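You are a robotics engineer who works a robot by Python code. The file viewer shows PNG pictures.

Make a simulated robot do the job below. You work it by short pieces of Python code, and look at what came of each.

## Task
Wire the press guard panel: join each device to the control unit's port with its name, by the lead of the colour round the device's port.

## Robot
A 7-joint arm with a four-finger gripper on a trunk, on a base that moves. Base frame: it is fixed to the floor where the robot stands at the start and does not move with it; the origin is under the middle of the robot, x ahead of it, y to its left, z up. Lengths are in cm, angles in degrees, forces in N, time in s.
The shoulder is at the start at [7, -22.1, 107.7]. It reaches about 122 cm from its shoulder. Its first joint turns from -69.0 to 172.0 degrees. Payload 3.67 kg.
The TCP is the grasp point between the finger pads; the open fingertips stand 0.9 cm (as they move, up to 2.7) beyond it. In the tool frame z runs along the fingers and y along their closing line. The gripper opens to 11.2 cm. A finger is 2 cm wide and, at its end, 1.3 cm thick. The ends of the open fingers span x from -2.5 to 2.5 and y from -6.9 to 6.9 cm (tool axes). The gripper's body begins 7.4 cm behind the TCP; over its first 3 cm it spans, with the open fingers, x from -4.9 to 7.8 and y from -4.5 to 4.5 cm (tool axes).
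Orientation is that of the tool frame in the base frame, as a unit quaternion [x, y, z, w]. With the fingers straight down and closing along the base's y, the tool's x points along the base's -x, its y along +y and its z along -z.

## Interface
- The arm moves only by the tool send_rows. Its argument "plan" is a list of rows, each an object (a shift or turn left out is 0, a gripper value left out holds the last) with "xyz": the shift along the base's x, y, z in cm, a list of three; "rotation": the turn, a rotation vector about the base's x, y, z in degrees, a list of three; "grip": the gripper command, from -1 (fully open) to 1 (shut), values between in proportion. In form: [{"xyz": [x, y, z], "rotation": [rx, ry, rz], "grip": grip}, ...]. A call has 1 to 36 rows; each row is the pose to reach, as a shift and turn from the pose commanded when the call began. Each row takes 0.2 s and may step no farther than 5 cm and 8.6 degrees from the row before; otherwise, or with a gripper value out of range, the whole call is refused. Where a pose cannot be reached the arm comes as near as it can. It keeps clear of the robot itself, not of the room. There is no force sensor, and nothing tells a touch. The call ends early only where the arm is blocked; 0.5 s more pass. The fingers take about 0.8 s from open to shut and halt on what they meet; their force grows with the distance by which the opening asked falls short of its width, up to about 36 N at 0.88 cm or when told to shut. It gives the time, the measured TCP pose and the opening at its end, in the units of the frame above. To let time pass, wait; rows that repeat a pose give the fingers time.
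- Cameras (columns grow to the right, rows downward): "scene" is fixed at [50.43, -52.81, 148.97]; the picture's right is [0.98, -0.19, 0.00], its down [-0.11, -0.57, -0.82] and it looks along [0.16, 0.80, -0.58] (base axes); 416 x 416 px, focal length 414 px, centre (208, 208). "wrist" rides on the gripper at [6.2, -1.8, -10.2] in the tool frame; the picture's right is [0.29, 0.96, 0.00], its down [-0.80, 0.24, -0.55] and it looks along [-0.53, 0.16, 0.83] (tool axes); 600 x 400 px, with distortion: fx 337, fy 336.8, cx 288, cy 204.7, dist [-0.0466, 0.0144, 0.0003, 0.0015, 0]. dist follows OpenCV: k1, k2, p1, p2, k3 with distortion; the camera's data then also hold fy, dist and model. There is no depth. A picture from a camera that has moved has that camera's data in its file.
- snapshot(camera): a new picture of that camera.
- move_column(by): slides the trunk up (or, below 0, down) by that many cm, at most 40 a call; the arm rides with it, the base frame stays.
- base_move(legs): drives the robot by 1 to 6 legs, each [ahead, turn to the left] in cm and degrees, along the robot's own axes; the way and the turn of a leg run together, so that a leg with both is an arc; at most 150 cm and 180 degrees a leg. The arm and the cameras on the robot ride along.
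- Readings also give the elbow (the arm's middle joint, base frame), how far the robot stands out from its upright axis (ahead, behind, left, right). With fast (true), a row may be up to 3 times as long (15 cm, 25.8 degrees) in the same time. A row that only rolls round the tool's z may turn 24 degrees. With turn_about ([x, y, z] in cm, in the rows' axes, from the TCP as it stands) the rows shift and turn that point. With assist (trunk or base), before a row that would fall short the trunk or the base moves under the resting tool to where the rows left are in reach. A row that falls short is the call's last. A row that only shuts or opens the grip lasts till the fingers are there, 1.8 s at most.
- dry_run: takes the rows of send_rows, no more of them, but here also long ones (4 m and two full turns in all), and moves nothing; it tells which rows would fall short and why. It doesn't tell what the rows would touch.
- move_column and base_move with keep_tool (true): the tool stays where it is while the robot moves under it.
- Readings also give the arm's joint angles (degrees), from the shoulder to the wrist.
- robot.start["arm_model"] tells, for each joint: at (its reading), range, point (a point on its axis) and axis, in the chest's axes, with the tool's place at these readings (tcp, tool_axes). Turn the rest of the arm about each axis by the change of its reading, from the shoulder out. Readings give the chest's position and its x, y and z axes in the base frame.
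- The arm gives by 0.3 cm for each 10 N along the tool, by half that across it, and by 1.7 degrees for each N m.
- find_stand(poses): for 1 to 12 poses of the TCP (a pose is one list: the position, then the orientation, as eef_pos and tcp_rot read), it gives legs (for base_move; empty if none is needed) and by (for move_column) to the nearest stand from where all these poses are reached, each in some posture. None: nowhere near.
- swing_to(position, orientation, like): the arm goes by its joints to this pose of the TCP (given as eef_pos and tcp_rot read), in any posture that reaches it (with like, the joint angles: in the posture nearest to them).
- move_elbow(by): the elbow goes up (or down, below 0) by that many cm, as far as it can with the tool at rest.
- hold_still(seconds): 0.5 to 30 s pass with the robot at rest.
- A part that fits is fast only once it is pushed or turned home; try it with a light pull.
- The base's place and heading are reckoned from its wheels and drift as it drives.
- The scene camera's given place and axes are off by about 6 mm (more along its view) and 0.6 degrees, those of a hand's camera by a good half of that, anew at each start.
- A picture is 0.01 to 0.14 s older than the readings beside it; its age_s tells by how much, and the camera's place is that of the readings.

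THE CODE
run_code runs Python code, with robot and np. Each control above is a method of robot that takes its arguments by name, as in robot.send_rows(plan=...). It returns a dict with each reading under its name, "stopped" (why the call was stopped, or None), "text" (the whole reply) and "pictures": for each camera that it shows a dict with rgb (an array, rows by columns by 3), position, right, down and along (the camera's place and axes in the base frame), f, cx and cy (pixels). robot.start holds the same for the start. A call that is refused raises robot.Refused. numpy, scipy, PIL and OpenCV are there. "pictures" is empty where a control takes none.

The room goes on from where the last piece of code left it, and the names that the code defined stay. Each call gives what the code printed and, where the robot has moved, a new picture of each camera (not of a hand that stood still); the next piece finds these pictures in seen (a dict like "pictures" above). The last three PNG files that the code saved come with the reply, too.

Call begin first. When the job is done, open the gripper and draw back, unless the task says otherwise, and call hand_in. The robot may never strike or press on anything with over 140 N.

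Request:
begin()

```text
The code runs in /workdir/runs/start0.
t: 0.0
eef_pos: [27.89, 34.11, 123.74]
tcp_rot: [-0.001, 1.0, 0.0, 0.0]
grip_width: 11.22
joint angles: [146.5, -5.8, 94.1, 98.2, 145.6, 80.7, -78.8]
elbow: [35.23, -13.26, 150.7]
trunk travel left (down, up): [-52.5, 31.5]
robot x, y, heading: [-0.09, 0.31, -0.2]
stands out: [43.9, 28.0, 41.9, 30.0]
chest position: [-0.01, 0.07, 107.81]
chest axes: [[1.0, 0.0, -0.0001], [0.0, 1.0, 0.0], [0.0001, 0.0, 1.0]]
at 0 s; pictures: scene, wrist
```

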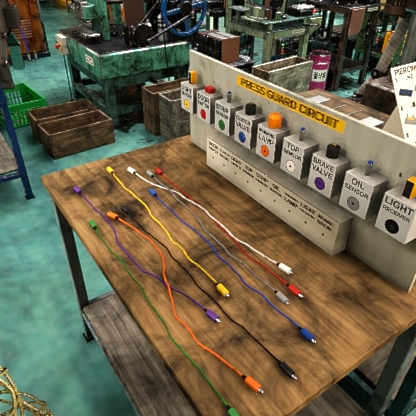

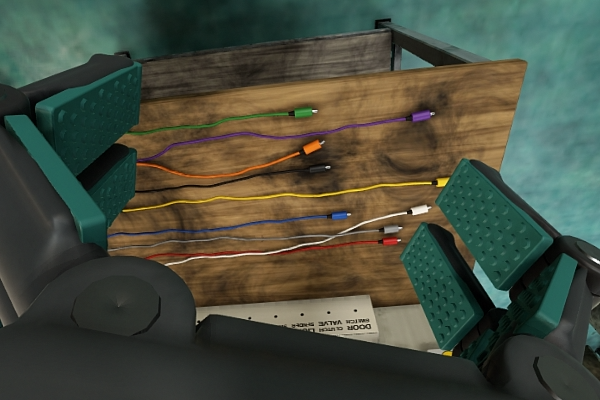

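```python
import numpy as np, cv2, json
from PIL import Image
s=robot.start
for k,v in s.items():
    if k not in('pictures',): print(k, v)
for c,p in s['pictures'].items():
    print(c,{k:v for k,v in p.items() if k!='rgb'})
im=Image.fromarray(s['pictures']['scene']['rgb']); im.resize((1248,1248),Image.LANCZOS).save('scene_big.png')
im.crop((170,50,416,290)).resize((1230,1200),Image.LANCZOS).save('scene_panel.png')
```

```text
stopped None
text t: 0.0
eef_pos: [27.89, 34.11, 123.74]
tcp_rot: [-0.001, 1.0, 0.0, 0.0]
grip_width: 11.22
joint angles: [146.5, -5.8, 94.1, 98.2, 145.6, 80.7, -78.8]
elbow: [35.23, -13.26, 150.7]
trunk travel left (down, up): [-52.5, 31.5]
robot x, y, heading: [-0.09, 0.31, -0.2]
stands out: [43.9, 28.0, 41.9, 30.0]
chest position: [-0.01, 0.07, 107.81]
chest axes: [[1.0, 0.0, -0.0001], [0.0, 1.0, 0.0], [0.0001, 0.0, 1.0]]
t 0.0
eef_pos [27.89, 34.11, 123.74]
tcp_rot [-0.001, 1.0, 0.0, 0.0]
grip_width 11.22
joint angles [146.5, -5.8, 94.1, 98.2, 145.6, 80.7, -78.8]
elbow [35.23, -13.26, 150.7]
trunk travel left (down, up) [-52.5, 31.5]
robot x, y, heading [-0.09, 0.31, -0.2]
stands out [43.9, 28.0, 41.9, 30.0]
chest position [-0.01, 0.07, 107.81]
chest axes [[1.0, 0.0, -0.0001], [0.0, 1.0, 0.0], [0.0001, 0.0, 1.0]]
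arm_model {'at': [146.47, -5.8, 94.08, 98.16, 145.63, 80.67, -78.78], 'range': [[-66.0, 170.0], [-23.0, 147.0], [-147.0, 147.0], [2.0, 144.0], [-164.0, 164.0], [-115.0, 115.0], [-172.0, 172.0]], 'point': [[6.99, -13.61, 0.01], [6.99, -22.14, 0.01], [15.56, -20.57, 12.95], [35.14, -13.26, 42.98], [34.12, 2.49, 43.47], [27.86, 34.08, 38.18], [27.86, 34.08, 32.68]], 'axis': [[0.0, -1.0, 0.0], [0.8337, 0.0, -0.5522], [0.5494, 0.101, 0.8294], [-0.8276, -0.0707, 0.5568], [-0.1917, 0.968, -0.162], [-0.9809, -0.1943, -0.0002], [0.0002, 0.0002, -1.0]], 'slides': [False, False, False, False, False, False, False], 'tcp': [27.87, 34.08, 16.03], 'tool_axes': [[-1.0, 0.0002, -0.0002], [0.0002, 1.0, 0.0002], [0.0002, 0.0002, -1.0]]}
scene {'position': array([ 50.43, -52.81, 148.97]), 'right': array([ 0.981 , -0.1942,  0.    ]), 'down': array([-0.1123, -0.5674, -0.8157]), 'along': array([ 0.1584,  0.8002, -0.5784]), 'f': 413.5, 'cx': 208.0, 'cy': 208.0, 'age_s': 0.043}
wrist {'position': array([ 21.89,  32.18, 133.89]), 'right': array([-0.2875,  0.9577,  0.0019]), 'down': array([0.7986, 0.2386, 0.5525]), 'along': array([ 0.5288,  0.1604, -0.8335]), 'f': 337.0, 'cx': 288.0, 'cy': 204.7, 'fy': 336.8, 'dist': array([-0.0466,  0.0144,  0.0003,  0.0015,  0.    ]), 'model': 'radial', 'age_s': 0.038}
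at 0 s; pictures: scene_big.png, scene_panel.png
```

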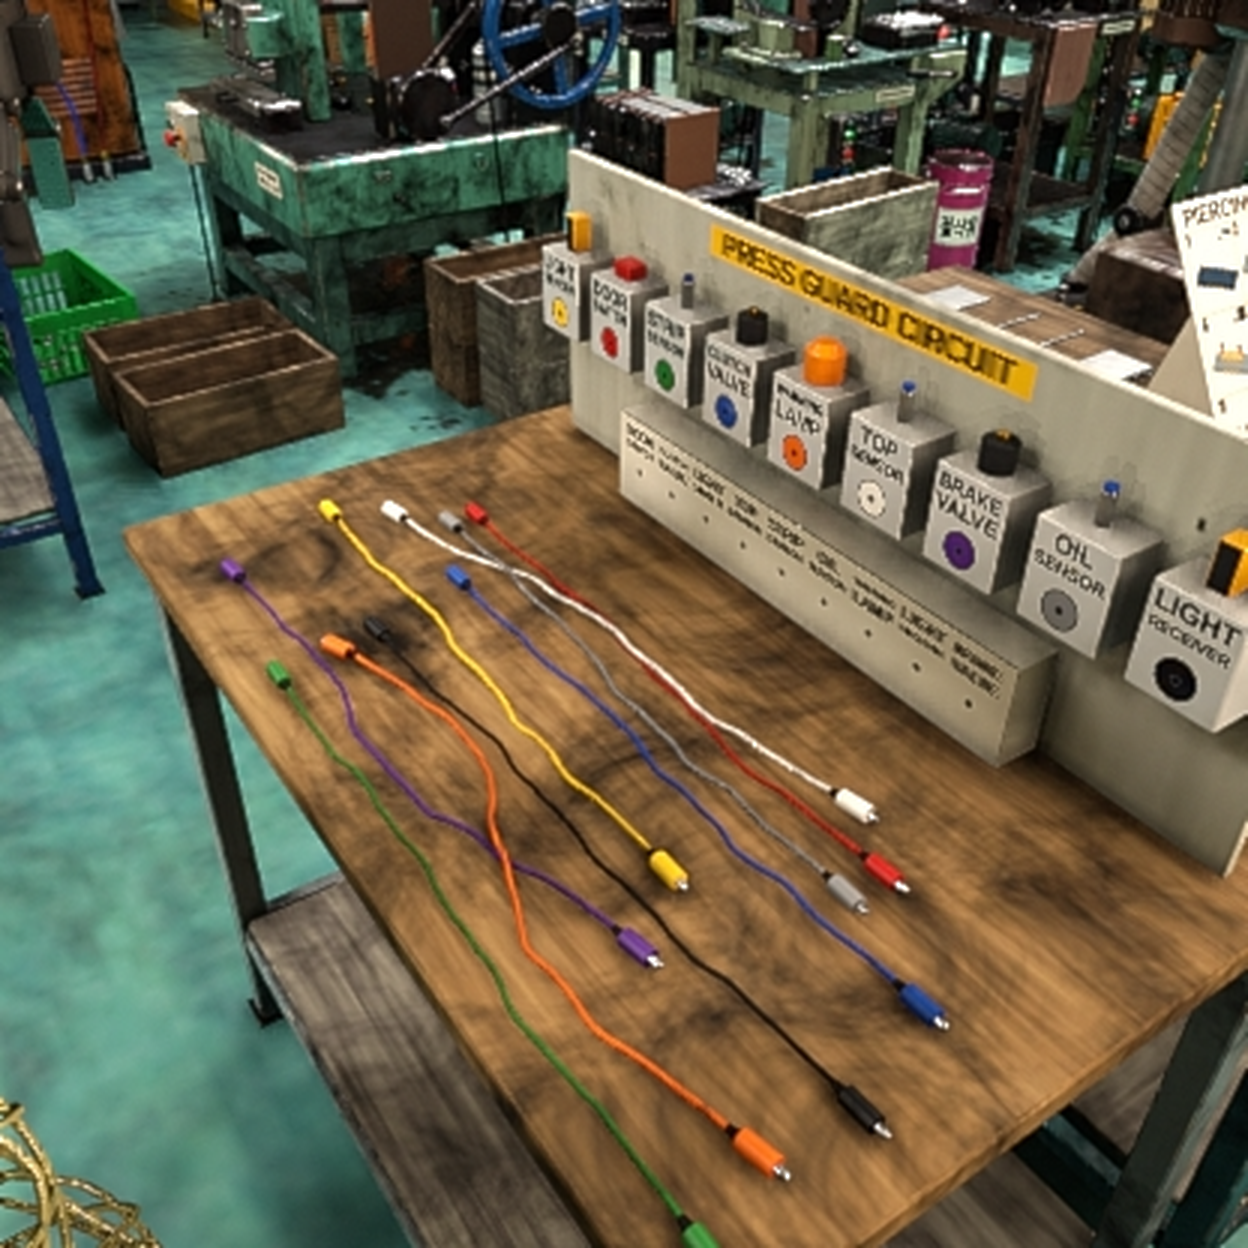

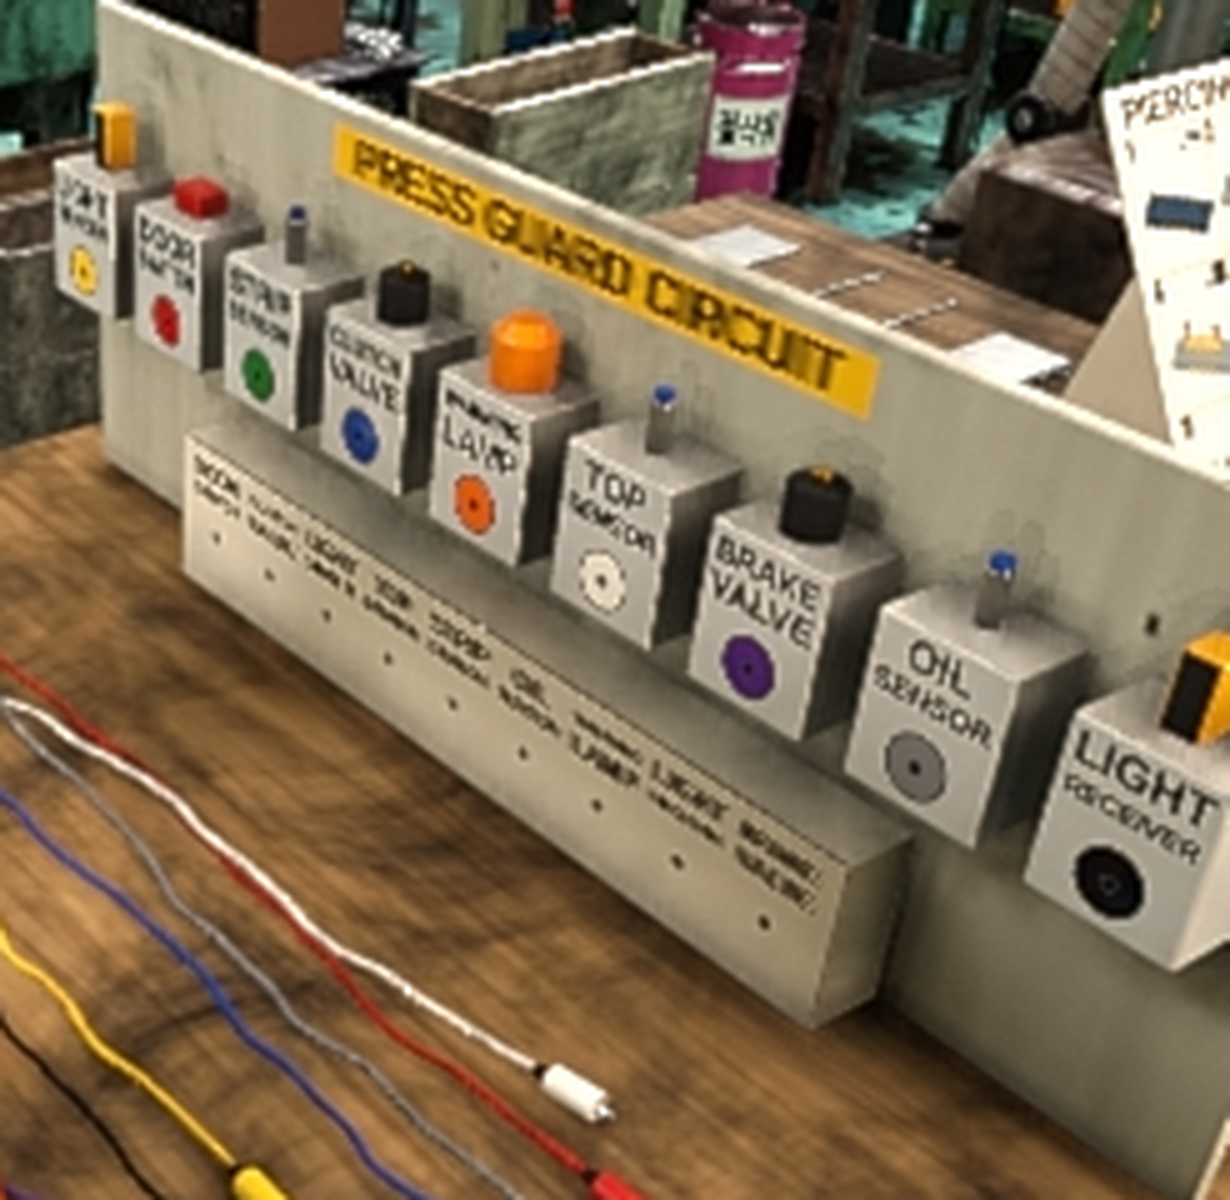

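```python
from scipy.spatial.transform import Rotation as Rot
import time
np.set_printoptions(precision=2,suppress=True,linewidth=160)
def Kof(c): return np.array([[c['f'],0,c['cx']],[0,c.get('fy',c['f']),c['cy']],[0,0,1.]])
def Rof(c):
    M=np.array([c['right'],c['down'],c['along']]).T
    u,_,vt=np.linalg.svd(M); return u@vt
def ray(c,u,v):
    d=c.get('dist',None)
    p=cv2.undistortPoints(np.array([[[u,v]]],float),Kof(c),np.zeros(5) if d is None else np.array(d))[0,0]
    r=Rof(c)@np.array([p[0],p[1],1]); return np.array(c['position'],float),r/np.linalg.norm(r)
def proj(c,P):
    P=np.atleast_2d(np.array(P,float)); Q=(P-c['position'])@Rof(c)
    d=c.get('dist',None)
    uv,_=cv2.projectPoints(Q,np.zeros(3),np.zeros(3),Kof(c),np.zeros(5) if d is None else np.array(d))
    return uv[:,0,:].squeeze()
def tri(obs):
    A=np.zeros((3,3));b=np.zeros(3);rs=[]
    for c,u,v in obs:
        o,r=ray(c,u,v);M=np.eye(3)-np.outer(r,r);A+=M;b+=M@o;rs.append((o,M))
    P=np.linalg.solve(A,b);return P,np.array([np.linalg.norm(M@(P-o)) for o,M in rs])
def onplane(c,u,v,ax,val):
    o,r=ray(c,u,v);return o+r*(val-o[ax])/r[ax]
S0=s['pictures']['scene'];W0=s['pictures']['wrist']
for n,a,b in [('green',(278,673),(303,113)),('purple',(232,571),(421,117)),('orange',(337,646),(313,147)),('white',(394,511),(419,210)),('red',(476,513),(391,241)),('blue',(458,577),(340,215)),('corner',(124,531),(527,61)),('unit',(620,415),(369,295))]:
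    print(n,*tri([(S0,(a[0]+.5)/3-.5,(a[1]+.5)/3-.5),(W0,*b)]))
```

```text
green [37.4  39.38 81.61] [0.31 0.31]
purple [32.44 57.55 81.61] [0.41 0.41]
orange [42.54 42.82 81.4 ] [0.3 0.3]
white [48.74 66.   81.84] [0.24 0.24]
red [57.38 64.56 81.44] [0.23 0.23]
blue [54.39 52.36 81.36] [0.22 0.22]
corner [20.25 69.36 80.58] [0.21 0.21]
unit [71.45 65.19 88.13] [3.3 3.3]
at 0 s; pictures: none, as the robot has not moved
```

```python
def ortho(c,x0,x1,y0,y1,z,res=10,grid=10):
    # up = +x, left = +y
    xs=np.arange(x1,x0,-1/res);ys=np.arange(y1,y0,-1/res)
    X,Y=np.meshgrid(xs,ys,indexing='ij');P=np.stack([X,Y,np.full_like(X,z)],-1).reshape(-1,3)
    Q=(P-c['position'])@Rof(c);x=Q[:,0]/Q[:,2];y=Q[:,1]/Q[:,2]
    d=c.get('dist',None)
    r2=x*x+y*y
    bad=(Q[:,2]<=0)|(r2>2.5)
    if d is not None:
        k=1+d[0]*r2+d[1]*r2*r2
        x,y=x*k+2*d[2]*x*y+d[3]*(r2+2*x*x),y*k+d[2]*(r2+2*y*y)+2*d[3]*x*y
    u=x*c['f']+c['cx'];v=y*c.get('fy',c['f'])+c['cy'];u[bad]=-10
    im=cv2.remap(c['rgb'],u.reshape(X.shape).astype(np.float32),v.reshape(X.shape).astype(np.float32),cv2.INTER_CUBIC)
    if grid:
        for gx in np.arange(np.ceil(x0/grid)*grid,x1,grid):
            r=int((x1-gx)*res);cv2.line(im,(0,r),(12,r),(255,255,255),1);cv2.putText(im,'%g'%gx,(14,r+4),0,.45,(255,255,255),1)
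            for gy in np.arange(np.ceil(y0/grid)*grid,y1,grid):
                cv2.drawMarker(im,(int((y1-gy)*res),r),(0,255,255),0,6,1)
        for gy in np.arange(np.ceil(y0/grid)*grid,y1,grid):
            q=int((y1-gy)*res);cv2.putText(im,'%g'%gy,(q-8,14),0,.45,(255,255,255),1)
    return im
Image.fromarray(ortho(S0,10,110,-40,90,81.3,10)).save('map.png')
for n,a in [('panelL',(571,424)),('panelR',(1227,876)),('unitL',(620,494)),('unitR',(1000,765)),('unitRback',(1037,745)),('corner',(124,531))]:
    print(n,onplane(S0,(a[0]+.5)/3-.5,(a[1]+.5)/3-.5,2,80.6))
```

```text
panelL [70.95 85.17 80.6 ]
panelR [106.69   1.55  80.6 ]
unitL [73.53 66.76 80.6 ]
unitR [95.53 16.27 80.6 ]
unitRback [99.66 18.   80.6 ]
corner [20.09 69.16 80.6 ]
at 0 s; pictures: map.png
```

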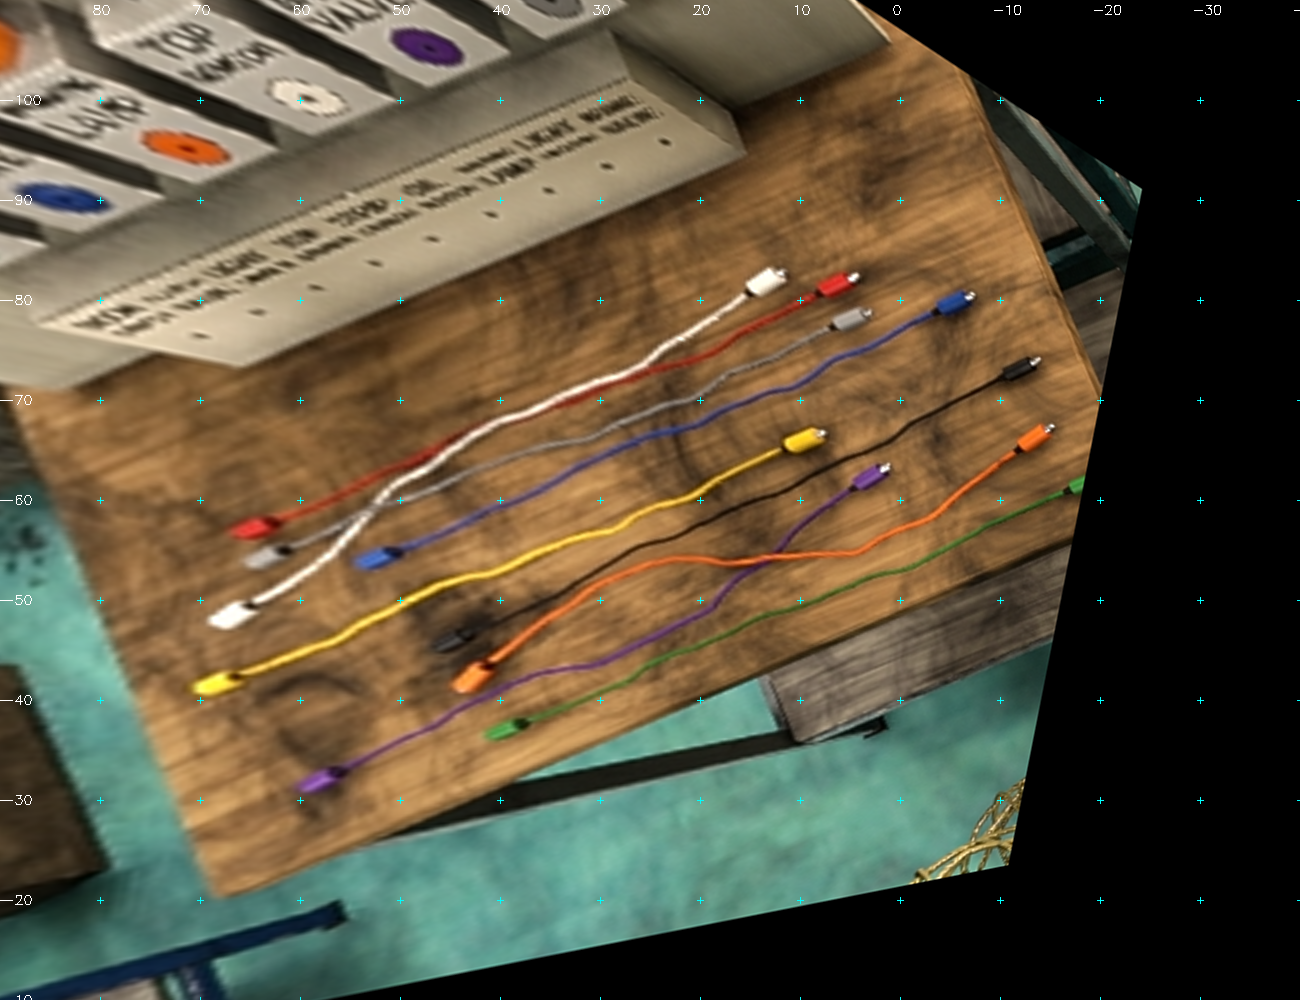

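```python
TH=np.radians(23.3)
def AB(P):
    P=np.array(P,float);return np.array([P[0]*np.cos(TH)+P[1]*np.sin(TH),-P[0]*np.sin(TH)+P[1]*np.cos(TH),P[2]])
for n,a in [('rope',(10,375)),('rope2',(50,414)),('rackfoot',(30,197)),('legfoot',(88,338))]:
    P=onplane(S0,*a,2,0);print(n,P,AB(P))
print([m for m in dir(robot) if not m.startswith('_')])
Image.fromarray(W0['rgb']).resize((1500,1000),Image.LANCZOS).save('w.png')
```

```text
rope [-8.1  56.15  0.  ] [14.77 54.77  0.  ]
rope2 [ 9.23 36.7   0.  ] [22.99 30.06  0.  ]
rackfoot [-19.38 187.72   0.  ] [ 56.45 180.08   0.  ]
legfoot [21.6 68.2  0. ] [46.81 54.09  0.  ]
['Refused', 'start']
at 0 s; pictures: w.png
```

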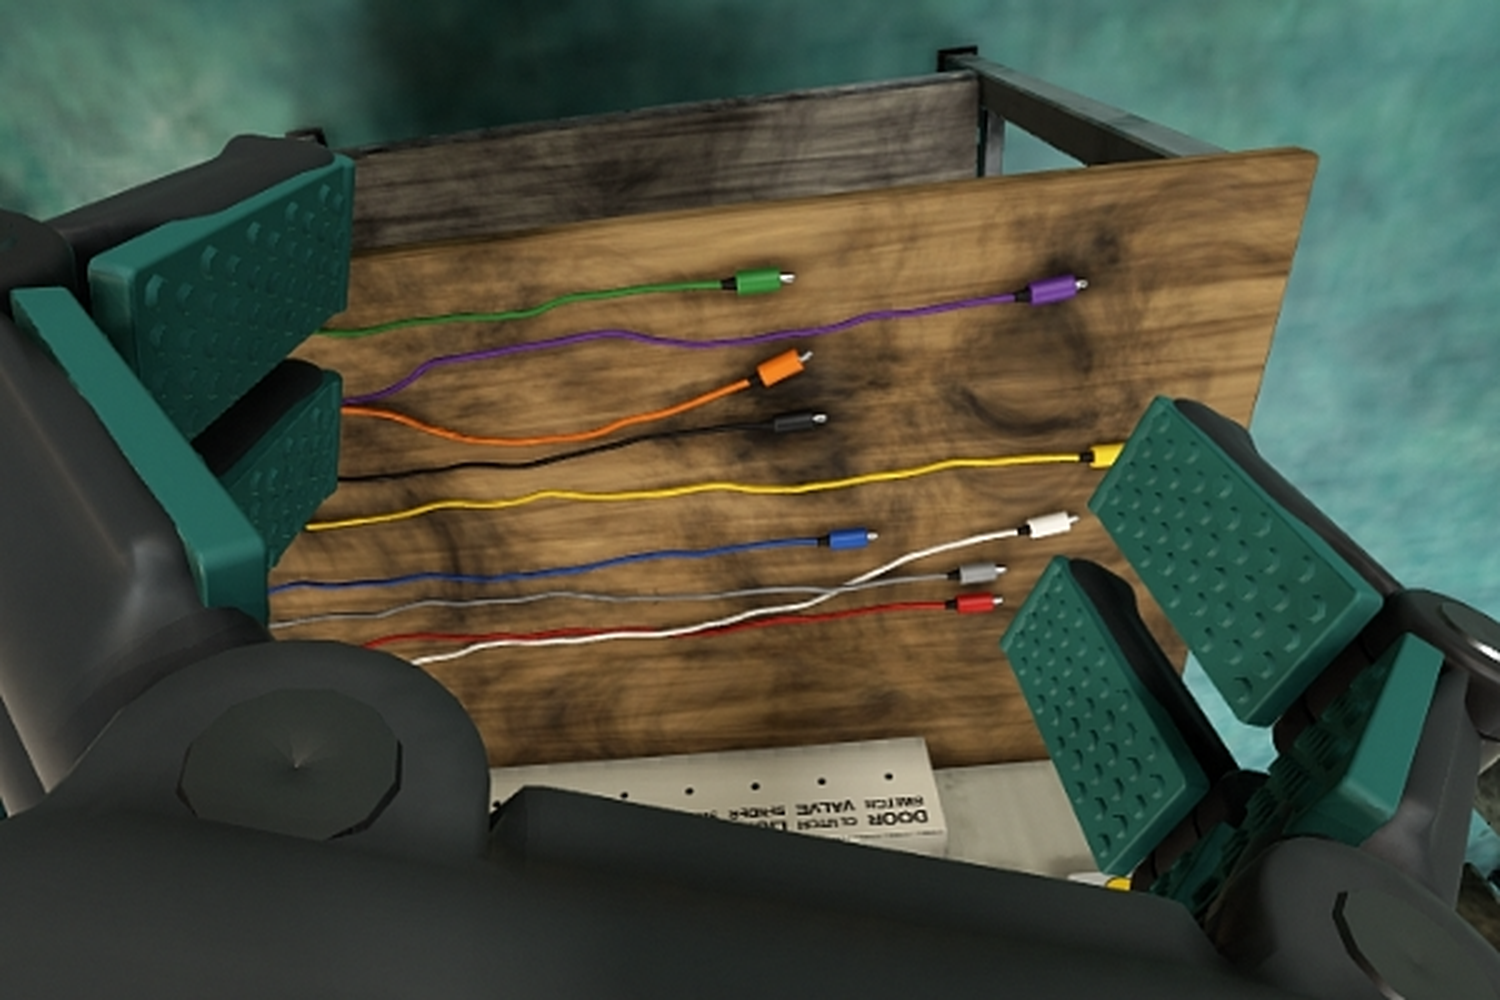

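```python
ST={'r':s}
def upd(r):
    if 'eef_pos' in r: ST['r']=r
    return r
def pose():
    r=ST['r'];return np.array(r['eef_pos'],float),Rot.from_quat(r['tcp_rot'])
def brief(r=None):
    r=r or ST['r'];p=np.array(r['eef_pos'])
    print('t',r['t'],'pos',p,'AB',AB(p),'q',r['tcp_rot'],'w',r['grip_width'],'J',r['joint angles'],'elb',r['elbow'],'stop',r['stopped'])
def rows_to(p1,R1,step=3.0,astep=6.0,grip=None,p0=None,R0=None,nmin=1):
    pc,Rc=pose()
    if p0 is None:p0,R0=pc,Rc
    dp=np.array(p1)-p0;rv=(R1*R0.inv()).as_rotvec()
    n=max(nmin,int(np.ceil(max(np.linalg.norm(dp)/step,np.degrees(np.linalg.norm(rv))/astep))))
    out=[]
    for i in range(1,n+1):
        f=i/n;p=p0+dp*f;R=Rot.from_rotvec(rv*f)*R0
        row={'xyz':[float(x) for x in p-pc],'rotation':[float(x) for x in np.degrees((R*Rc.inv()).as_rotvec())]}
        if grip is not None:row['grip']=float(grip)
        out.append(row)
    return out
def goto(p1,R1=None,step=3.0,astep=6.0,grip=None,dry=False):
    if R1 is None:R1=pose()[1]
    while True:
        rows=rows_to(p1,R1,step,astep,grip)
        if dry:return robot.dry_run(plan=rows[:36])
        r=upd(robot.send_rows(plan=rows[:36]))
        if r['stopped']: print('STOPPED',r['stopped']);return r
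        if len(rows)<=36:return r
def snap(cam='wrist'):
    return robot.snapshot(camera=cam)['pictures'][cam]
def save(c,name,sc=2,box=None):
    im=Image.fromarray(c['rgb'] if isinstance(c,dict) else c)
    if box:im=im.crop(box)
    im.resize((int(im.width*sc),int(im.height*sc)),Image.LANCZOS).save(name)
R_DOWN=Rot.from_quat([0,1,0,0])
def ori(yaw,tilt=0,roll=0):
    # yaw: heading (base deg) of the tool's -x; tilt: fingers lean towards that heading; roll about the heading axis
    return Rot.from_euler('z',yaw,degrees=True)*Rot.from_euler('x',roll,degrees=True)*Rot.from_euler('y',-tilt,degrees=True)*R_DOWN
print(ori(0,30).as_matrix())
print(goto([30,25,124],ori(0,-35),dry=True)['text'])
```

```text
[[-0.87  0.    0.5 ]
 [ 0.    1.    0.  ]
 [-0.5   0.   -0.87]]
every row is in reach
at 0 s; pictures: scene, wrist
```

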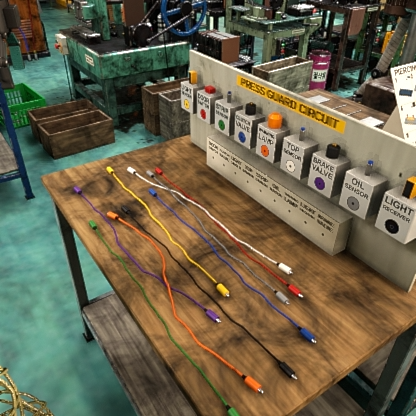

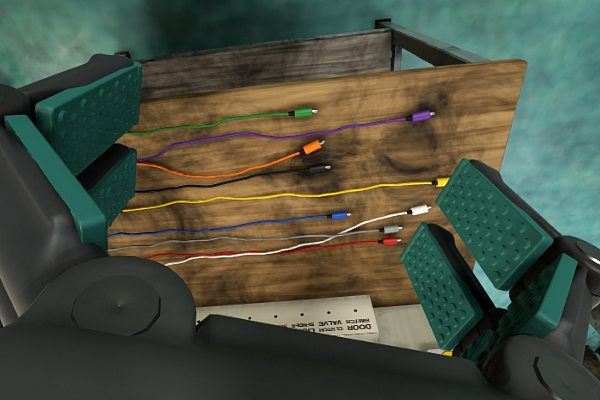

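```python
r=goto([25,30,124],ori(0,-35));brief()
F1=snap();save(F1,'w.png')
```

```text
t 1.7 pos [ 24.89  30.03 124.07] AB [ 34.74  17.74 124.07] q [0.002, 0.954, 0.002, -0.299] w 11.22 J [115.6, -4.7, 110.2, 100.8, 150.6, 86.3, -64.6] elb [52.7, -14.49, 131.29] stop None
at 2 s; pictures: scene, wrist, w.png
```

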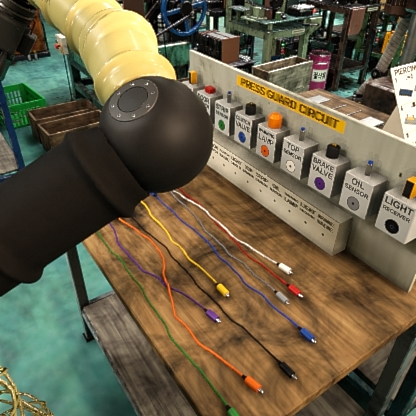

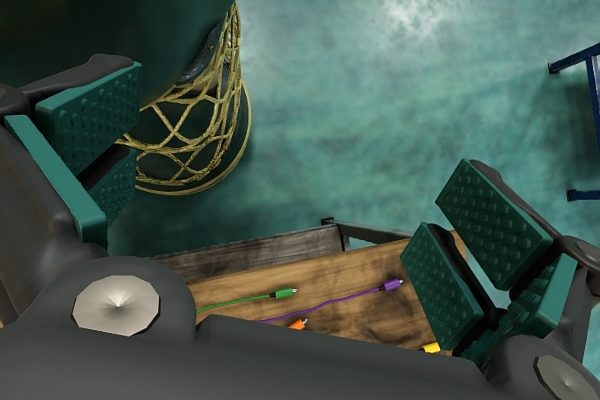

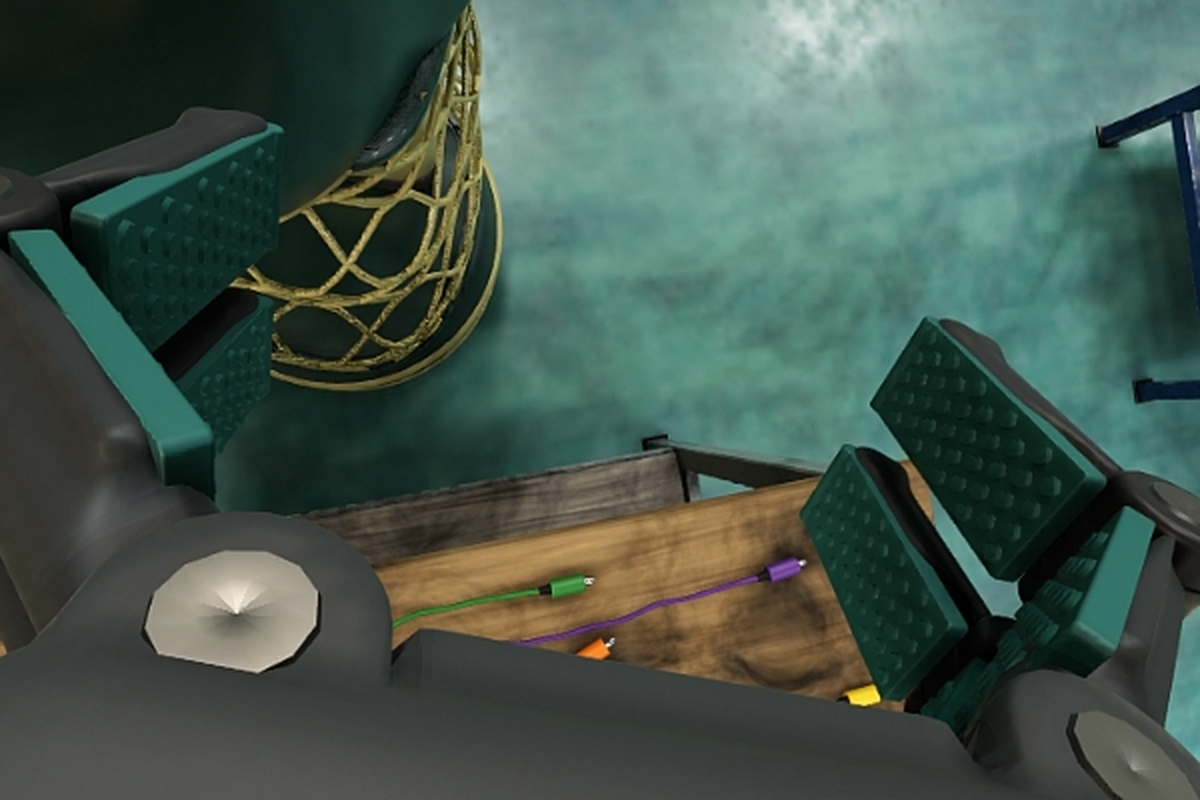

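```python
AM=s['arm_model']
Jat=np.array(AM['at']);Jr=np.array(AM['range']);Jp=np.array(AM['point']);Ja=np.array(AM['axis']);Ja/=np.linalg.norm(Ja,axis=1)[:,None]
Tp=np.array(AM['tcp']);TR=Rot.from_matrix(np.array(AM['tool_axes']).T).as_matrix()
def rodr(a,t):
    K=np.array([[0,-a[2],a[1]],[a[2],0,-a[0]],[-a[1],a[0],0]]);return np.eye(3)+np.sin(t)*K+(1-np.cos(t))*K@K
def fk(q):
    R=np.eye(3);t=np.zeros(3);pts=[];axs=[]
    for i in range(7):
        pts.append(R@Jp[i]+t);axs.append(R@Ja[i])
        Ri=rodr(Ja[i],np.radians(q[i]-Jat[i]));ti=Jp[i]-Ri@Jp[i]
        t=R@ti+t;R=R@Ri
    return R@Tp+t,R@TR,np.array(pts),np.array(axs)
def chest(r=None):
    r=r or ST['r'];return np.array(r['chest position']),Rot.from_matrix(np.array(r['chest axes']).T).as_matrix()
def ik(p,R,q0,ch=None,it=60,qref=None):
    cp,cR=ch or chest();pt=cR.T@(np.array(p)-cp);Rt=cR.T@R.as_matrix();q=np.array(q0,float)
    for k in range(it):
        a,Rr,pts,axs=fk(q);e=np.r_[pt-a,30*Rot.from_matrix(Rt@Rr.T).as_rotvec()]
        J=np.r_[np.cross(axs,a-pts).T,30*axs.T]
        Ji=J.T@np.linalg.inv(J@J.T+1.0*np.eye(6));dq=Ji@e
        mid=Jr.mean(1) if qref is None else qref
        g=-((q-mid)/(Jr[:,1]-Jr[:,0])*2)**3*0.3
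        if k<it-8:dq+=(np.eye(7)-Ji@J)@g
        dq=np.degrees(dq);m=np.abs(dq).max()
        if m>15:dq*=15/m
        q=np.clip(q+dq,Jr[:,0],Jr[:,1])
    a,Rr,pts,axs=fk(q);e=np.r_[pt-a,30*Rot.from_matrix(Rt@Rr.T).as_rotvec()]
    return q,np.linalg.norm(e),cR@pts[3]+cp
cp,cR=chest();a,Rr,pts,axs=fk(ST['r']['joint angles']);print(cR@a+cp,pose()[0])
def BA(P):
    P=np.array(P,float);return np.array([P[0]*np.cos(TH)-P[1]*np.sin(TH),P[0]*np.sin(TH)+P[1]*np.cos(TH),P[2]])
THd=np.degrees(TH)
for st in [(8,25,23.3,110),(8,25,23.3,120),(8,15,45,115)]:
    ch=(BA([st[0],st[1],st[3]]),Rot.from_euler('z',st[2],degrees=True).as_matrix());print(st)
    for P,yw,tl in [((88,46,96),0,15),((88,-36,96),0,15),((91,28,84),0,15),((91,-19,84),0,15),((52,42,82),90,0),((50,-41,82),-90,0),((78,36,82),90,0),((78,-30,82),-90,0),((50,21,82),90,0)]:
        q,e,el=ik(BA(P),ori(THd+yw,tl),ST['r']['joint angles'],ch);print(P,yw,q.round(),round(e,2),AB(el).round())
```

```text
[ 24.94  29.89 123.97] [ 24.89  30.03 124.07]
(8, 25, 23.3, 110)
(88, 46, 96) 0 [ 109.    5.   74.   82.   96.   75. -104.] 0.0 [ 65.   2. 126.]
(88, -36, 96) 0 [ 113.   70.   67.   86.   94.   75. -165.] 0.0 [ 35. -45. 117.]
(91, 28, 84) 0 [ 105.   20.   64.   92.   89.   64. -108.] 0.0 [ 64. -12. 122.]
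(91, -19, 84) 0 [ 108.   59.   60.   94.   90.   62. -145.] 0.0 [ 44. -40. 117.]
(52, 42, 82) 90 [ 104.    8.   71.  123.   93.   68. -158.] 0.0 [ 66.  -1. 122.]
(50, -41, 82) -90 [ 89. 108.  84. 120.  87.  83. -77.] 0.0 [  3. -48. 110.]
(78, 36, 82) 90 [  95.   18.   77.   98.   93.   78. -172.] 9.9 [ 66. -10. 114.]
(78, -30, 82) -90 [111.  72.  57.  98.  95.  76. -66.] 0.0 [ 34. -46. 115.]
(50, 21, 82) 90 [ 116.   29.   55.  142.   88.   59. -164.] 0.0 [ 58. -19. 129.]
(8, 25, 23.3, 120)
(88, 46, 96) 0 [ 103.    4.   70.   83.   90.   70. -101.] 0.0 [ 66.   3. 130.]
(88, -36, 96) 0 [ 107.   70.   64.   87.   92.   66. -164.] 0.0 [ 36. -45. 125.]
(91, 28, 84) 0 [ 100.   18.   60.   90.   84.   58. -105.] 0.0 [ 65. -10. 127.]
(91, -19, 84) 0 [ 103.   56.   55.   92.   87.   53. -144.] 0.0 [ 46. -39. 125.]
(52, 42, 82) 90 [ 101.    4.   61.  120.   85.   61. -155.] 0.0 [ 67.   3. 128.]
(50, -41, 82) -90 [ 87. 105.  73. 117.  81.  72. -76.] 0.0 [  5. -48. 119.]
(78, 36, 82) 90 [  93.   15.   68.   95.   91.   69. -172.] 9.78 [ 66.  -7. 121.]
(78, -30, 82) -90 [103.  69.  55.  95.  93.  67. -66.] 0.0 [ 36. -45. 123.]
(50, 21, 82) 90 [ 123.    6.   32.  138.   73.   30. -146.] 0.0 [ 60.  -0. 146.]
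(8, 15, 45, 115)
(88, 46, 96) 0 [110.  20.  64.  88.  94.  72. -93.] 0.0 [ 72.   1. 130.]
(88, -36, 96) 0 [ 103.  100.   82.  103.   83.   81. -155.] 0.0 [ 37. -53. 113.]
(91, 28, 84) 0 [108.  35.  53.  99.  85.  60. -94.] 0.0 [ 72. -13. 127.]
(91, -19, 84) 0 [ 106.   86.   62.  107.   77.   68. -134.] 0.0 [ 48. -48. 115.]
(52, 42, 82) 90 [ 105.   16.   62.  122.   90.   62. -146.] 0.0 [ 73.   5. 126.]
(50, -41, 82) -90 [ 59. 133.  85. 131.  88.  56. -70.] 0.0 [ 12. -51. 131.]
(78, 36, 82) 90 [  98.   32.   67.  102.   93.   70. -172.] 4.3 [ 74.  -9. 120.]
(78, -30, 82) -90 [ 95. 100.  73. 111.  85.  79. -56.] 0.0 [ 37. -53. 113.]
(50, 21, 82) 90 [ 123.   26.   37.  144.   79.   45. -140.] 0.16 [ 69.  -7. 138.]
at 2 s; pictures: none, as the robot has not moved
```

```python
r=upd(robot.move_column(by=8));print(r['text'])
r=upd(robot.base_move(legs=[[0,-72],[-22,0],[0,95.3]]));print(r['text'])
```

```text
t: 3.3
eef_pos: [25.01, 29.99, 131.94]
tcp_rot: [0.002, 0.954, 0.002, -0.299]
grip_width: 11.22
joint angles: [115.7, -4.8, 110.5, 100.5, 150.7, 86.7, -64.5]
elbow: [52.85, -14.47, 138.99]
trunk travel left (down, up): [-60.5, 23.5]
robot x, y, heading: [-0.09, 0.31, -0.2]
stands out: [62.2, 28.0, 37.7, 30.0]
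chest position: [0.15, -0.07, 115.31]
chest axes: [[1.0, 0.0, -0.0005], [0.0, 1.0, 0.0001], [0.0005, -0.0001, 1.0]]
t: 12.1
eef_pos: [2.82, 57.76, 132.09]
tcp_rot: [-0.199, 0.934, -0.061, -0.292]
grip_width: 11.22
joint angles: [115.7, -4.9, 110.6, 100.4, 150.7, 86.9, -64.5]
elbow: [46.58, 28.82, 138.83]
trunk travel left (down, up): [-60.2, 23.8]
robot x, y, heading: [-8.07, 20.28, 24.5]
stands out: [62.1, 28.0, 37.7, 30.0]
chest position: [-7.57, 20.16, 115.31]
chest axes: [[0.9122, 0.4096, -0.0001], [-0.4096, 0.9122, 0.0003], [0.0002, -0.0002, 1.0]]
at 12 s; pictures: scene, wrist
```

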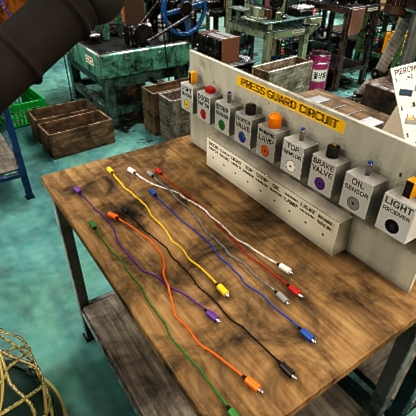

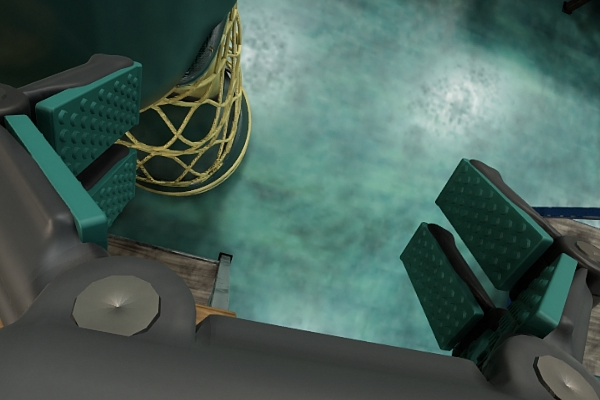

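```python
q0=[105,40,65,110,-90,-70,45]
P=BA((52,8,118));R=ori(THd,0)
q,e,el=ik(P,R,q0);print(q,e,AB(el))
try:
    r=upd(robot.swing_to(position=[float(x) for x in P],orientation=[float(x) for x in R.as_quat()],like=[float(x) for x in q]));brief()
except robot.Refused as ex: print(ex)
```

```text
[139.56  48.14  66.96 127.48 -55.35 -84.48  71.78] 3.339270128091649e-14 [ 34.13 -36.62 142.69]
t 20.3 pos [ 44.52  27.84 117.9 ] AB [ 51.9    7.96 117.9 ] q [-0.201, 0.98, 0.002, -0.001] w 11.22 J [141.3, 47.7, 64.9, 127.6, -54.7, -83.2, 71.0] elb [44.93, -19.92, 143.7] stop None
at 20 s; pictures: scene, wrist
```

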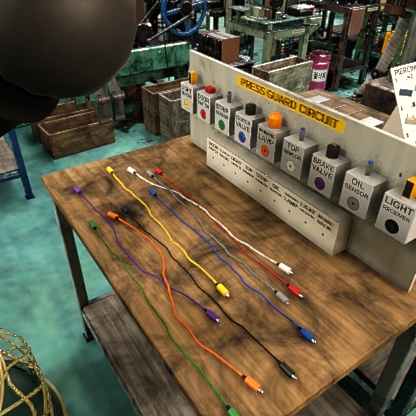

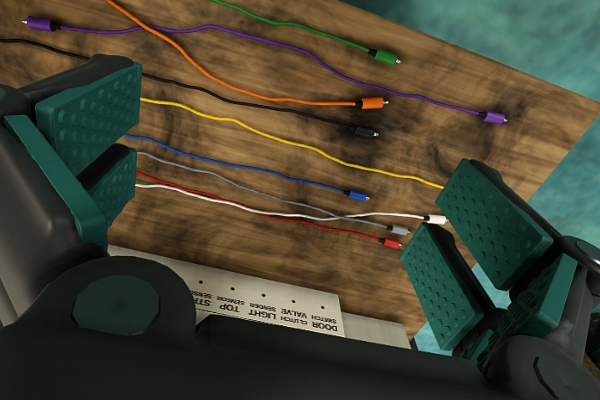

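```python
VIEWS=[]
def look(name=None):
    r=robot.snapshot(camera='wrist');c=dict(r['pictures']['wrist'])
    rr=r if 'eef_pos' in r else ST['r']
    c['p']=np.array(rr['eef_pos']);c['q']=np.array(rr['tcp_rot']);c['w']=rr['grip_width'];c['J']=rr['joint angles'];c['name']=name
    VIEWS.append(c);return c
def up(c,sc=2):
    im=Image.fromarray(c['rgb']).rotate(180);return im.resize((int(600*sc),int(400*sc)),Image.LANCZOS)
r=robot.snapshot(camera='wrist');print(r.keys())
for i,b in enumerate([30,5,-20]):
    r=goto(BA((66,b,100)),ori(THd,45));brief()
    c=look('pan%d'%i);up(c).save('p%d.png'%i)
```

```text
dict_keys(['stopped', 'text', 'taken', 'pictures'])
t 22.9 pos [ 48.79  53.82 100.25] AB [ 66.1   30.13 100.25] q [-0.186, 0.905, 0.074, 0.376] w 11.22 J [126.7, 12.9, 56.0, 126.0, -119.1, -68.2, 122.0] elb [50.15, 12.23, 144.41] stop None
t 25.2 pos [58.72 30.79 99.93] AB [66.11  5.05 99.93] q [-0.187, 0.904, 0.079, 0.375] w 11.22 J [135.4, 43.2, 38.5, 138.6, -132.9, -59.1, 108.4] elb [48.69, -15.85, 141.57] stop None
t 27.4 pos [68.57  7.54 99.86] AB [ 65.96 -20.2   99.86] q [-0.187, 0.905, 0.08, 0.374] w 11.22 J [168.8, 78.0, 5.4, 133.6, -126.4, -50.3, 64.7] elb [33.95, -41.04, 125.45] stop None
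at 27 s; pictures: scene, wrist, p0.png, p1.png, p2.png
```

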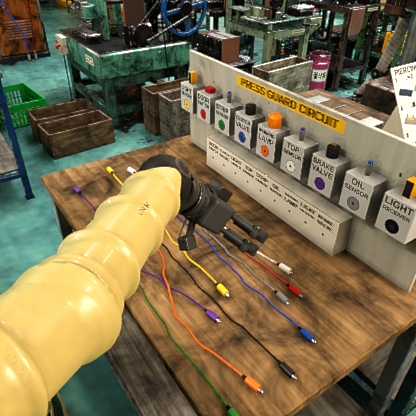

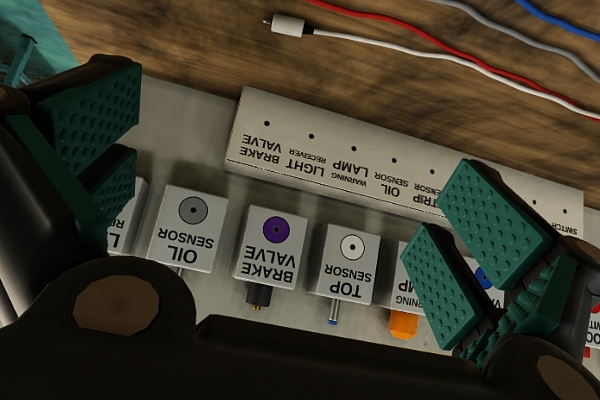

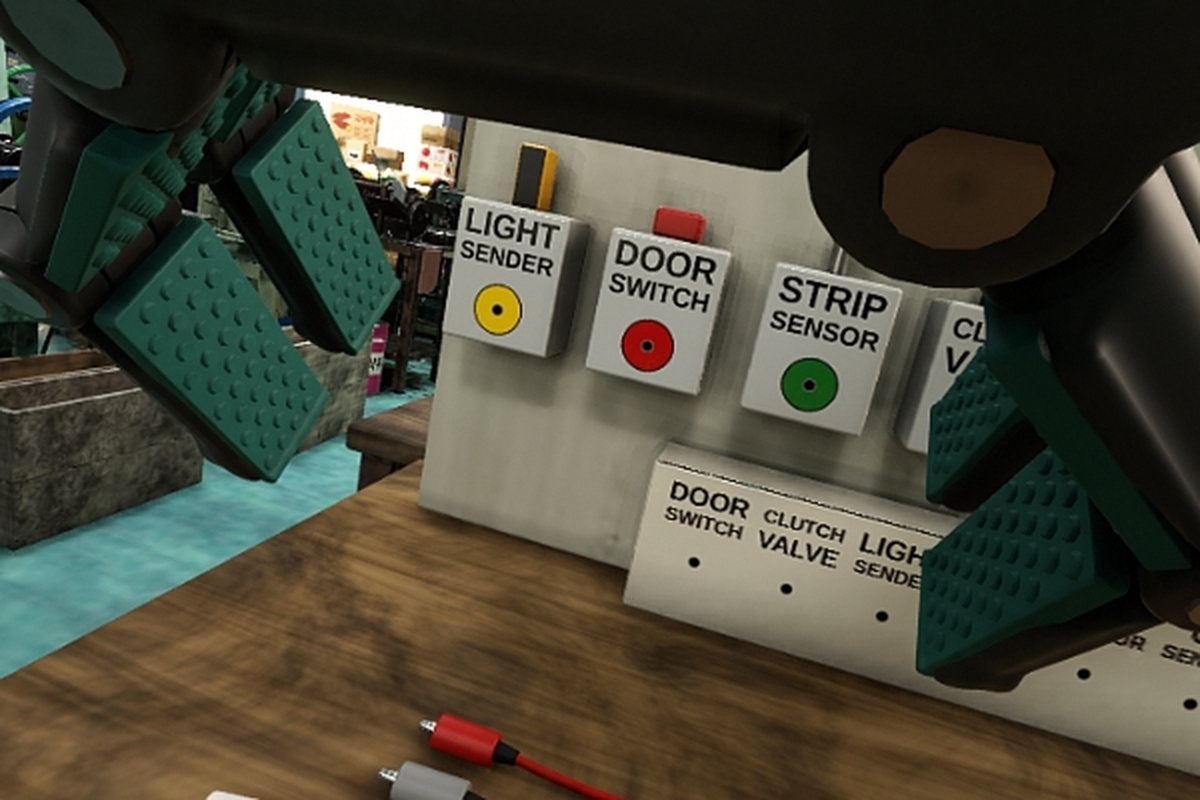

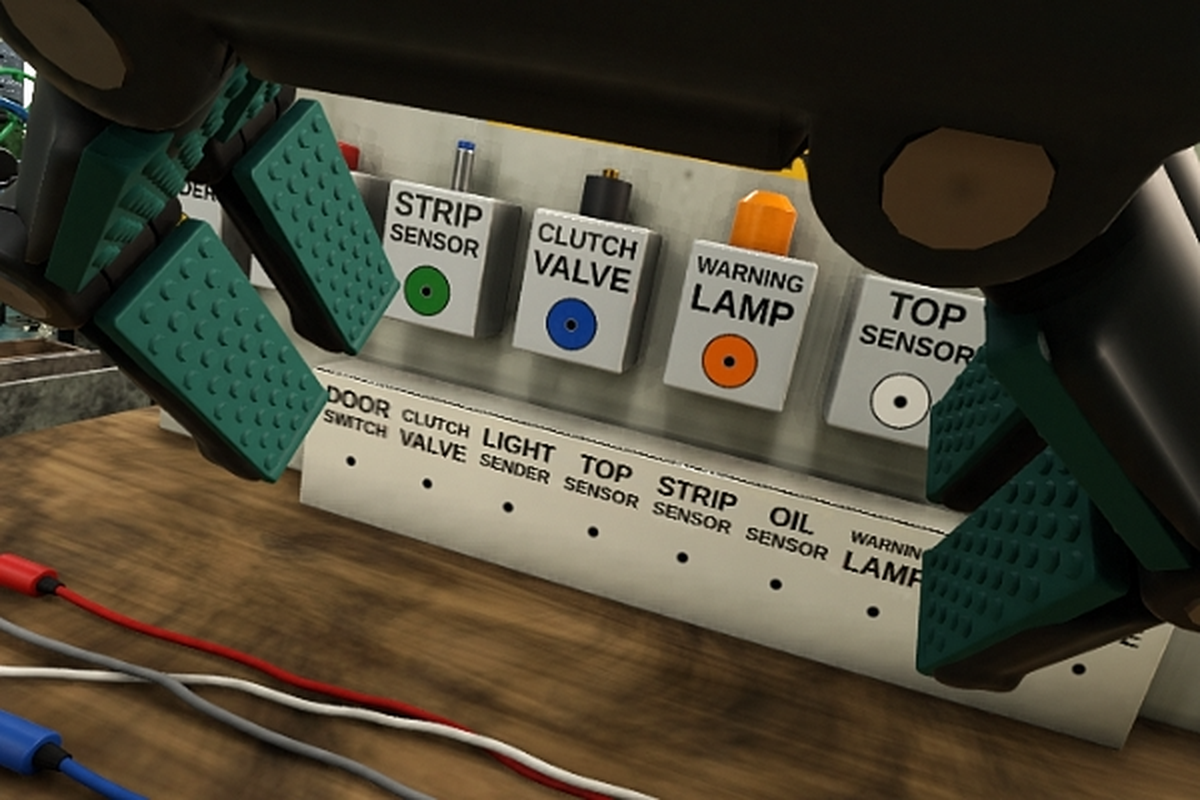

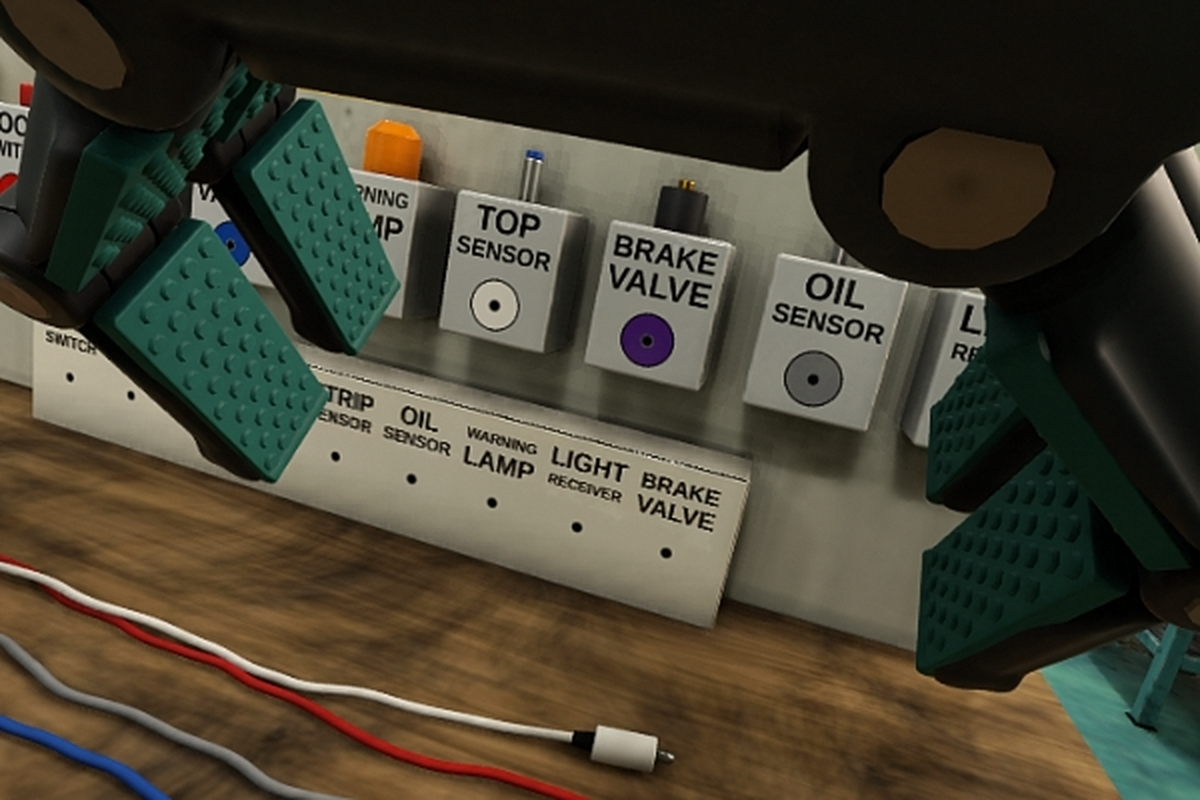

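```python
def U(u,v,sc=2): return 599-((u+.5)/sc-.5),399-((v+.5)/sc-.5)
V0,V1,V2=VIEWS[:3]
T={'c1':[(V0,694,562),(V1,351,461),(V2,70,377)],'c2':[(V0,786,589),(V1,427,483),(V2,131,395)],'c5':[(V0,1084,674),(V1,682,557),(V2,335,456)],'c6':[(V0,1190,704),(V1,776,584),(V2,411,479)],'c9':[(V1,1079,669),(V2,666,553)],
'green':[(V0,809,385),(V1,426,291)],'white':[(V1,900,402),(V2,494,305)],'blue':[(V1,571,324),(V2,230,245)],
'unitBL':[(V0,624,602),(V1,300,500),(V2,33,416)],'unitBR':[(V1,1120,748),(V2,713,628)],'unitTL':[(V0,657,458),(V1,319,368)],
'stripTL':[(V0,778,263),(V1,391,180)],'stripTR':[(V0,901,288),(V1,492,198)],'stripBR':[(V0,862,434),(V1,473,337)],'panBL':[(V0,419,505),(V1,160,428)]}
for k,o in T.items():
    P,e=tri([(c,*U(u,v)) for c,u,v in o]);print(k,AB(P),e)
```

```text
c1 [95.18 27.75 84.11] [0.16 0.01 0.15]
c2 [95.06 21.77 84.15] [0.13 0.03 0.14]
c5 [94.67  3.76 84.28] [0.15 0.03 0.16]
c6 [94.57 -2.25 84.29] [0.18 0.01 0.18]
c9 [ 94.17 -20.24  84.31] [0.09 0.09]
green [95.05 23.85 97.15] [0.08 0.08]
white [94.46 -6.16 97.13] [0.06 0.06]
blue [94.85 13.83 97.04] [0.1 0.1]
unitBL [95.31 31.55 79.89] [0.12 0.05 0.17]
unitBR [ 94.58 -24.29  79.94] [0.06 0.06]
unitTL [96.15 31.72 89.94] [0.13 0.13]
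stripTL [ 95.07  27.4  103.63] [0.09 0.09]
stripTR [ 95.05  20.38 103.78] [0.09 0.09]
stripBR [95.02 20.13 95.  ] [0.15 0.15]
panBL [100.65  49.46  79.67] [0.13 0.13]
at 27 s; pictures: none, as the robot has not moved
```

```python
cal=[((72,-28,100),-10,40,0),((76,-15,94),20,30,0),((78,-5,90),-20,20,0),((76,5,102),0,35,20),((78,12,90),25,25,-15),((76,25,100),-15,45,-20),((76,38,102),10,40,0),((72,28,92),0,15,15),((68,10,98),-30,30,0),((68,5,98),30,30,0),((70,5,104),0,55,0),((80,0,92),0,10,0)]
for i,(P,yw,tl,rl) in enumerate(cal):
    r=goto(BA(P),ori(THd+yw,tl,rl));brief()
    if r['stopped']:break
    c=look('cal%d'%i)
def sheet(cs,n=3,name='sheet.png',rot=True):
    ims=[c['rgb'][::-1,::-1] if rot else c['rgb'] for c in cs]
    while len(ims)%n:ims.append(np.zeros_like(ims[0]))
    Image.fromarray(np.vstack([np.hstack(ims[i:i+n]) for i in range(0,len(ims),n)])).save(name)
sheet(VIEWS[3:])
```

```text
t 29.0 pos [ 77.1    2.88 100.22] AB [ 71.95 -27.85 100.22] q [-0.11, 0.933, 0.035, 0.34] w 11.22 J [154.7, 75.5, 19.3, 121.2, -117.9, -53.9, 61.9] elb [36.58, -38.93, 126.82] stop None
t 30.7 pos [75.78 16.3  93.75] AB [ 76.05 -15.    93.75] q [-0.352, 0.899, 0.093, 0.241] w 11.22 J [138.1, 58.3, 25.4, 114.7, -93.7, -35.2, 32.7] elb [45.24, -28.16, 134.65] stop None
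t 32.6 pos [73.42 26.08 90.06] AB [77.75 -5.09 90.06] q [-0.032, 0.984, 0.009, 0.176] w 11.22 J [128.3, 38.6, 31.9, 111.5, -95.2, -48.4, 87.7] elb [52.06, -11.1, 139.1] stop None
t 34.3 pos [ 68.1   34.81 102.1 ] AB [ 76.32   5.03 102.1 ] q [-0.139, 0.932, 0.221, 0.252] w 11.22 J [134.3, 46.7, 39.7, 121.3, -107.2, -34.4, 89.3] elb [48.92, -18.46, 139.28] stop None
t 36.3 pos [66.76 41.75 89.97] AB [77.83 11.94 89.97] q [-0.421, 0.872, -0.026, 0.249] w 11.22 J [126.7, 22.3, 34.8, 114.2, -108.5, -41.9, 68.8] elb [52.2, 3.8, 142.3] stop None
t 38.3 pos [ 59.79  52.78 100.03] AB [ 75.79  24.83 100.03] q [-0.133, 0.902, -0.133, 0.388] w 11.22 J [130.7, 1.7, 44.4, 109.1, -99.3, -71.8, 107.8] elb [45.15, 20.62, 147.11] stop None
t 40.1 pos [ 54.93  65.3  102.04] AB [ 76.28  38.25 102.04] q [-0.27, 0.9, 0.097, 0.33] w 11.22 J [126.7, 7.2, 54.2, 107.7, -108.1, -51.5, 100.4] elb [48.5, 17.32, 144.79] stop None
t 41.7 pos [54.96 54.15 91.82] AB [71.9  27.99 91.82] q [-0.182, 0.966, 0.154, 0.097] w 11.22 J [117.0, 23.2, 54.0, 111.5, -89.3, -42.7, 88.8] elb [55.81, 4.83, 135.44] stop None
t 43.4 pos [58.48 36.02 97.84] AB [67.96  9.95 97.84] q [0.056, 0.964, -0.014, 0.26] w 11.22 J [133.5, 25.9, 42.1, 125.4, -99.3, -63.3, 123.3] elb [49.65, -0.75, 146.36] stop None
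t 45.9 pos [60.6  31.41 98.12] AB [68.08  4.88 98.12] q [-0.433, 0.863, 0.112, 0.234] w 11.22 J [139.8, 43.8, 31.9, 128.7, -101.0, -34.2, 53.5] elb [47.35, -17.16, 143.2] stop None
t 47.8 pos [ 62.31  32.36 104.16] AB [ 70.03   5.07 104.16] q [-0.176, 0.869, 0.097, 0.451] w 11.22 J [132.7, 45.6, 43.5, 136.7, -140.7, -63.7, 108.7] elb [49.52, -17.05, 139.33] stop None
t 49.9 pos [73.43 31.62 91.85] AB [79.95 -0.   91.85] q [-0.201, 0.976, 0.017, 0.084] w 11.22 J [123.2, 37.7, 41.5, 103.2, -77.0, -54.4, 54.2] elb [53.9, -8.96, 136.18] stop None
at 50 s; pictures: scene, wrist, sheet.png
```

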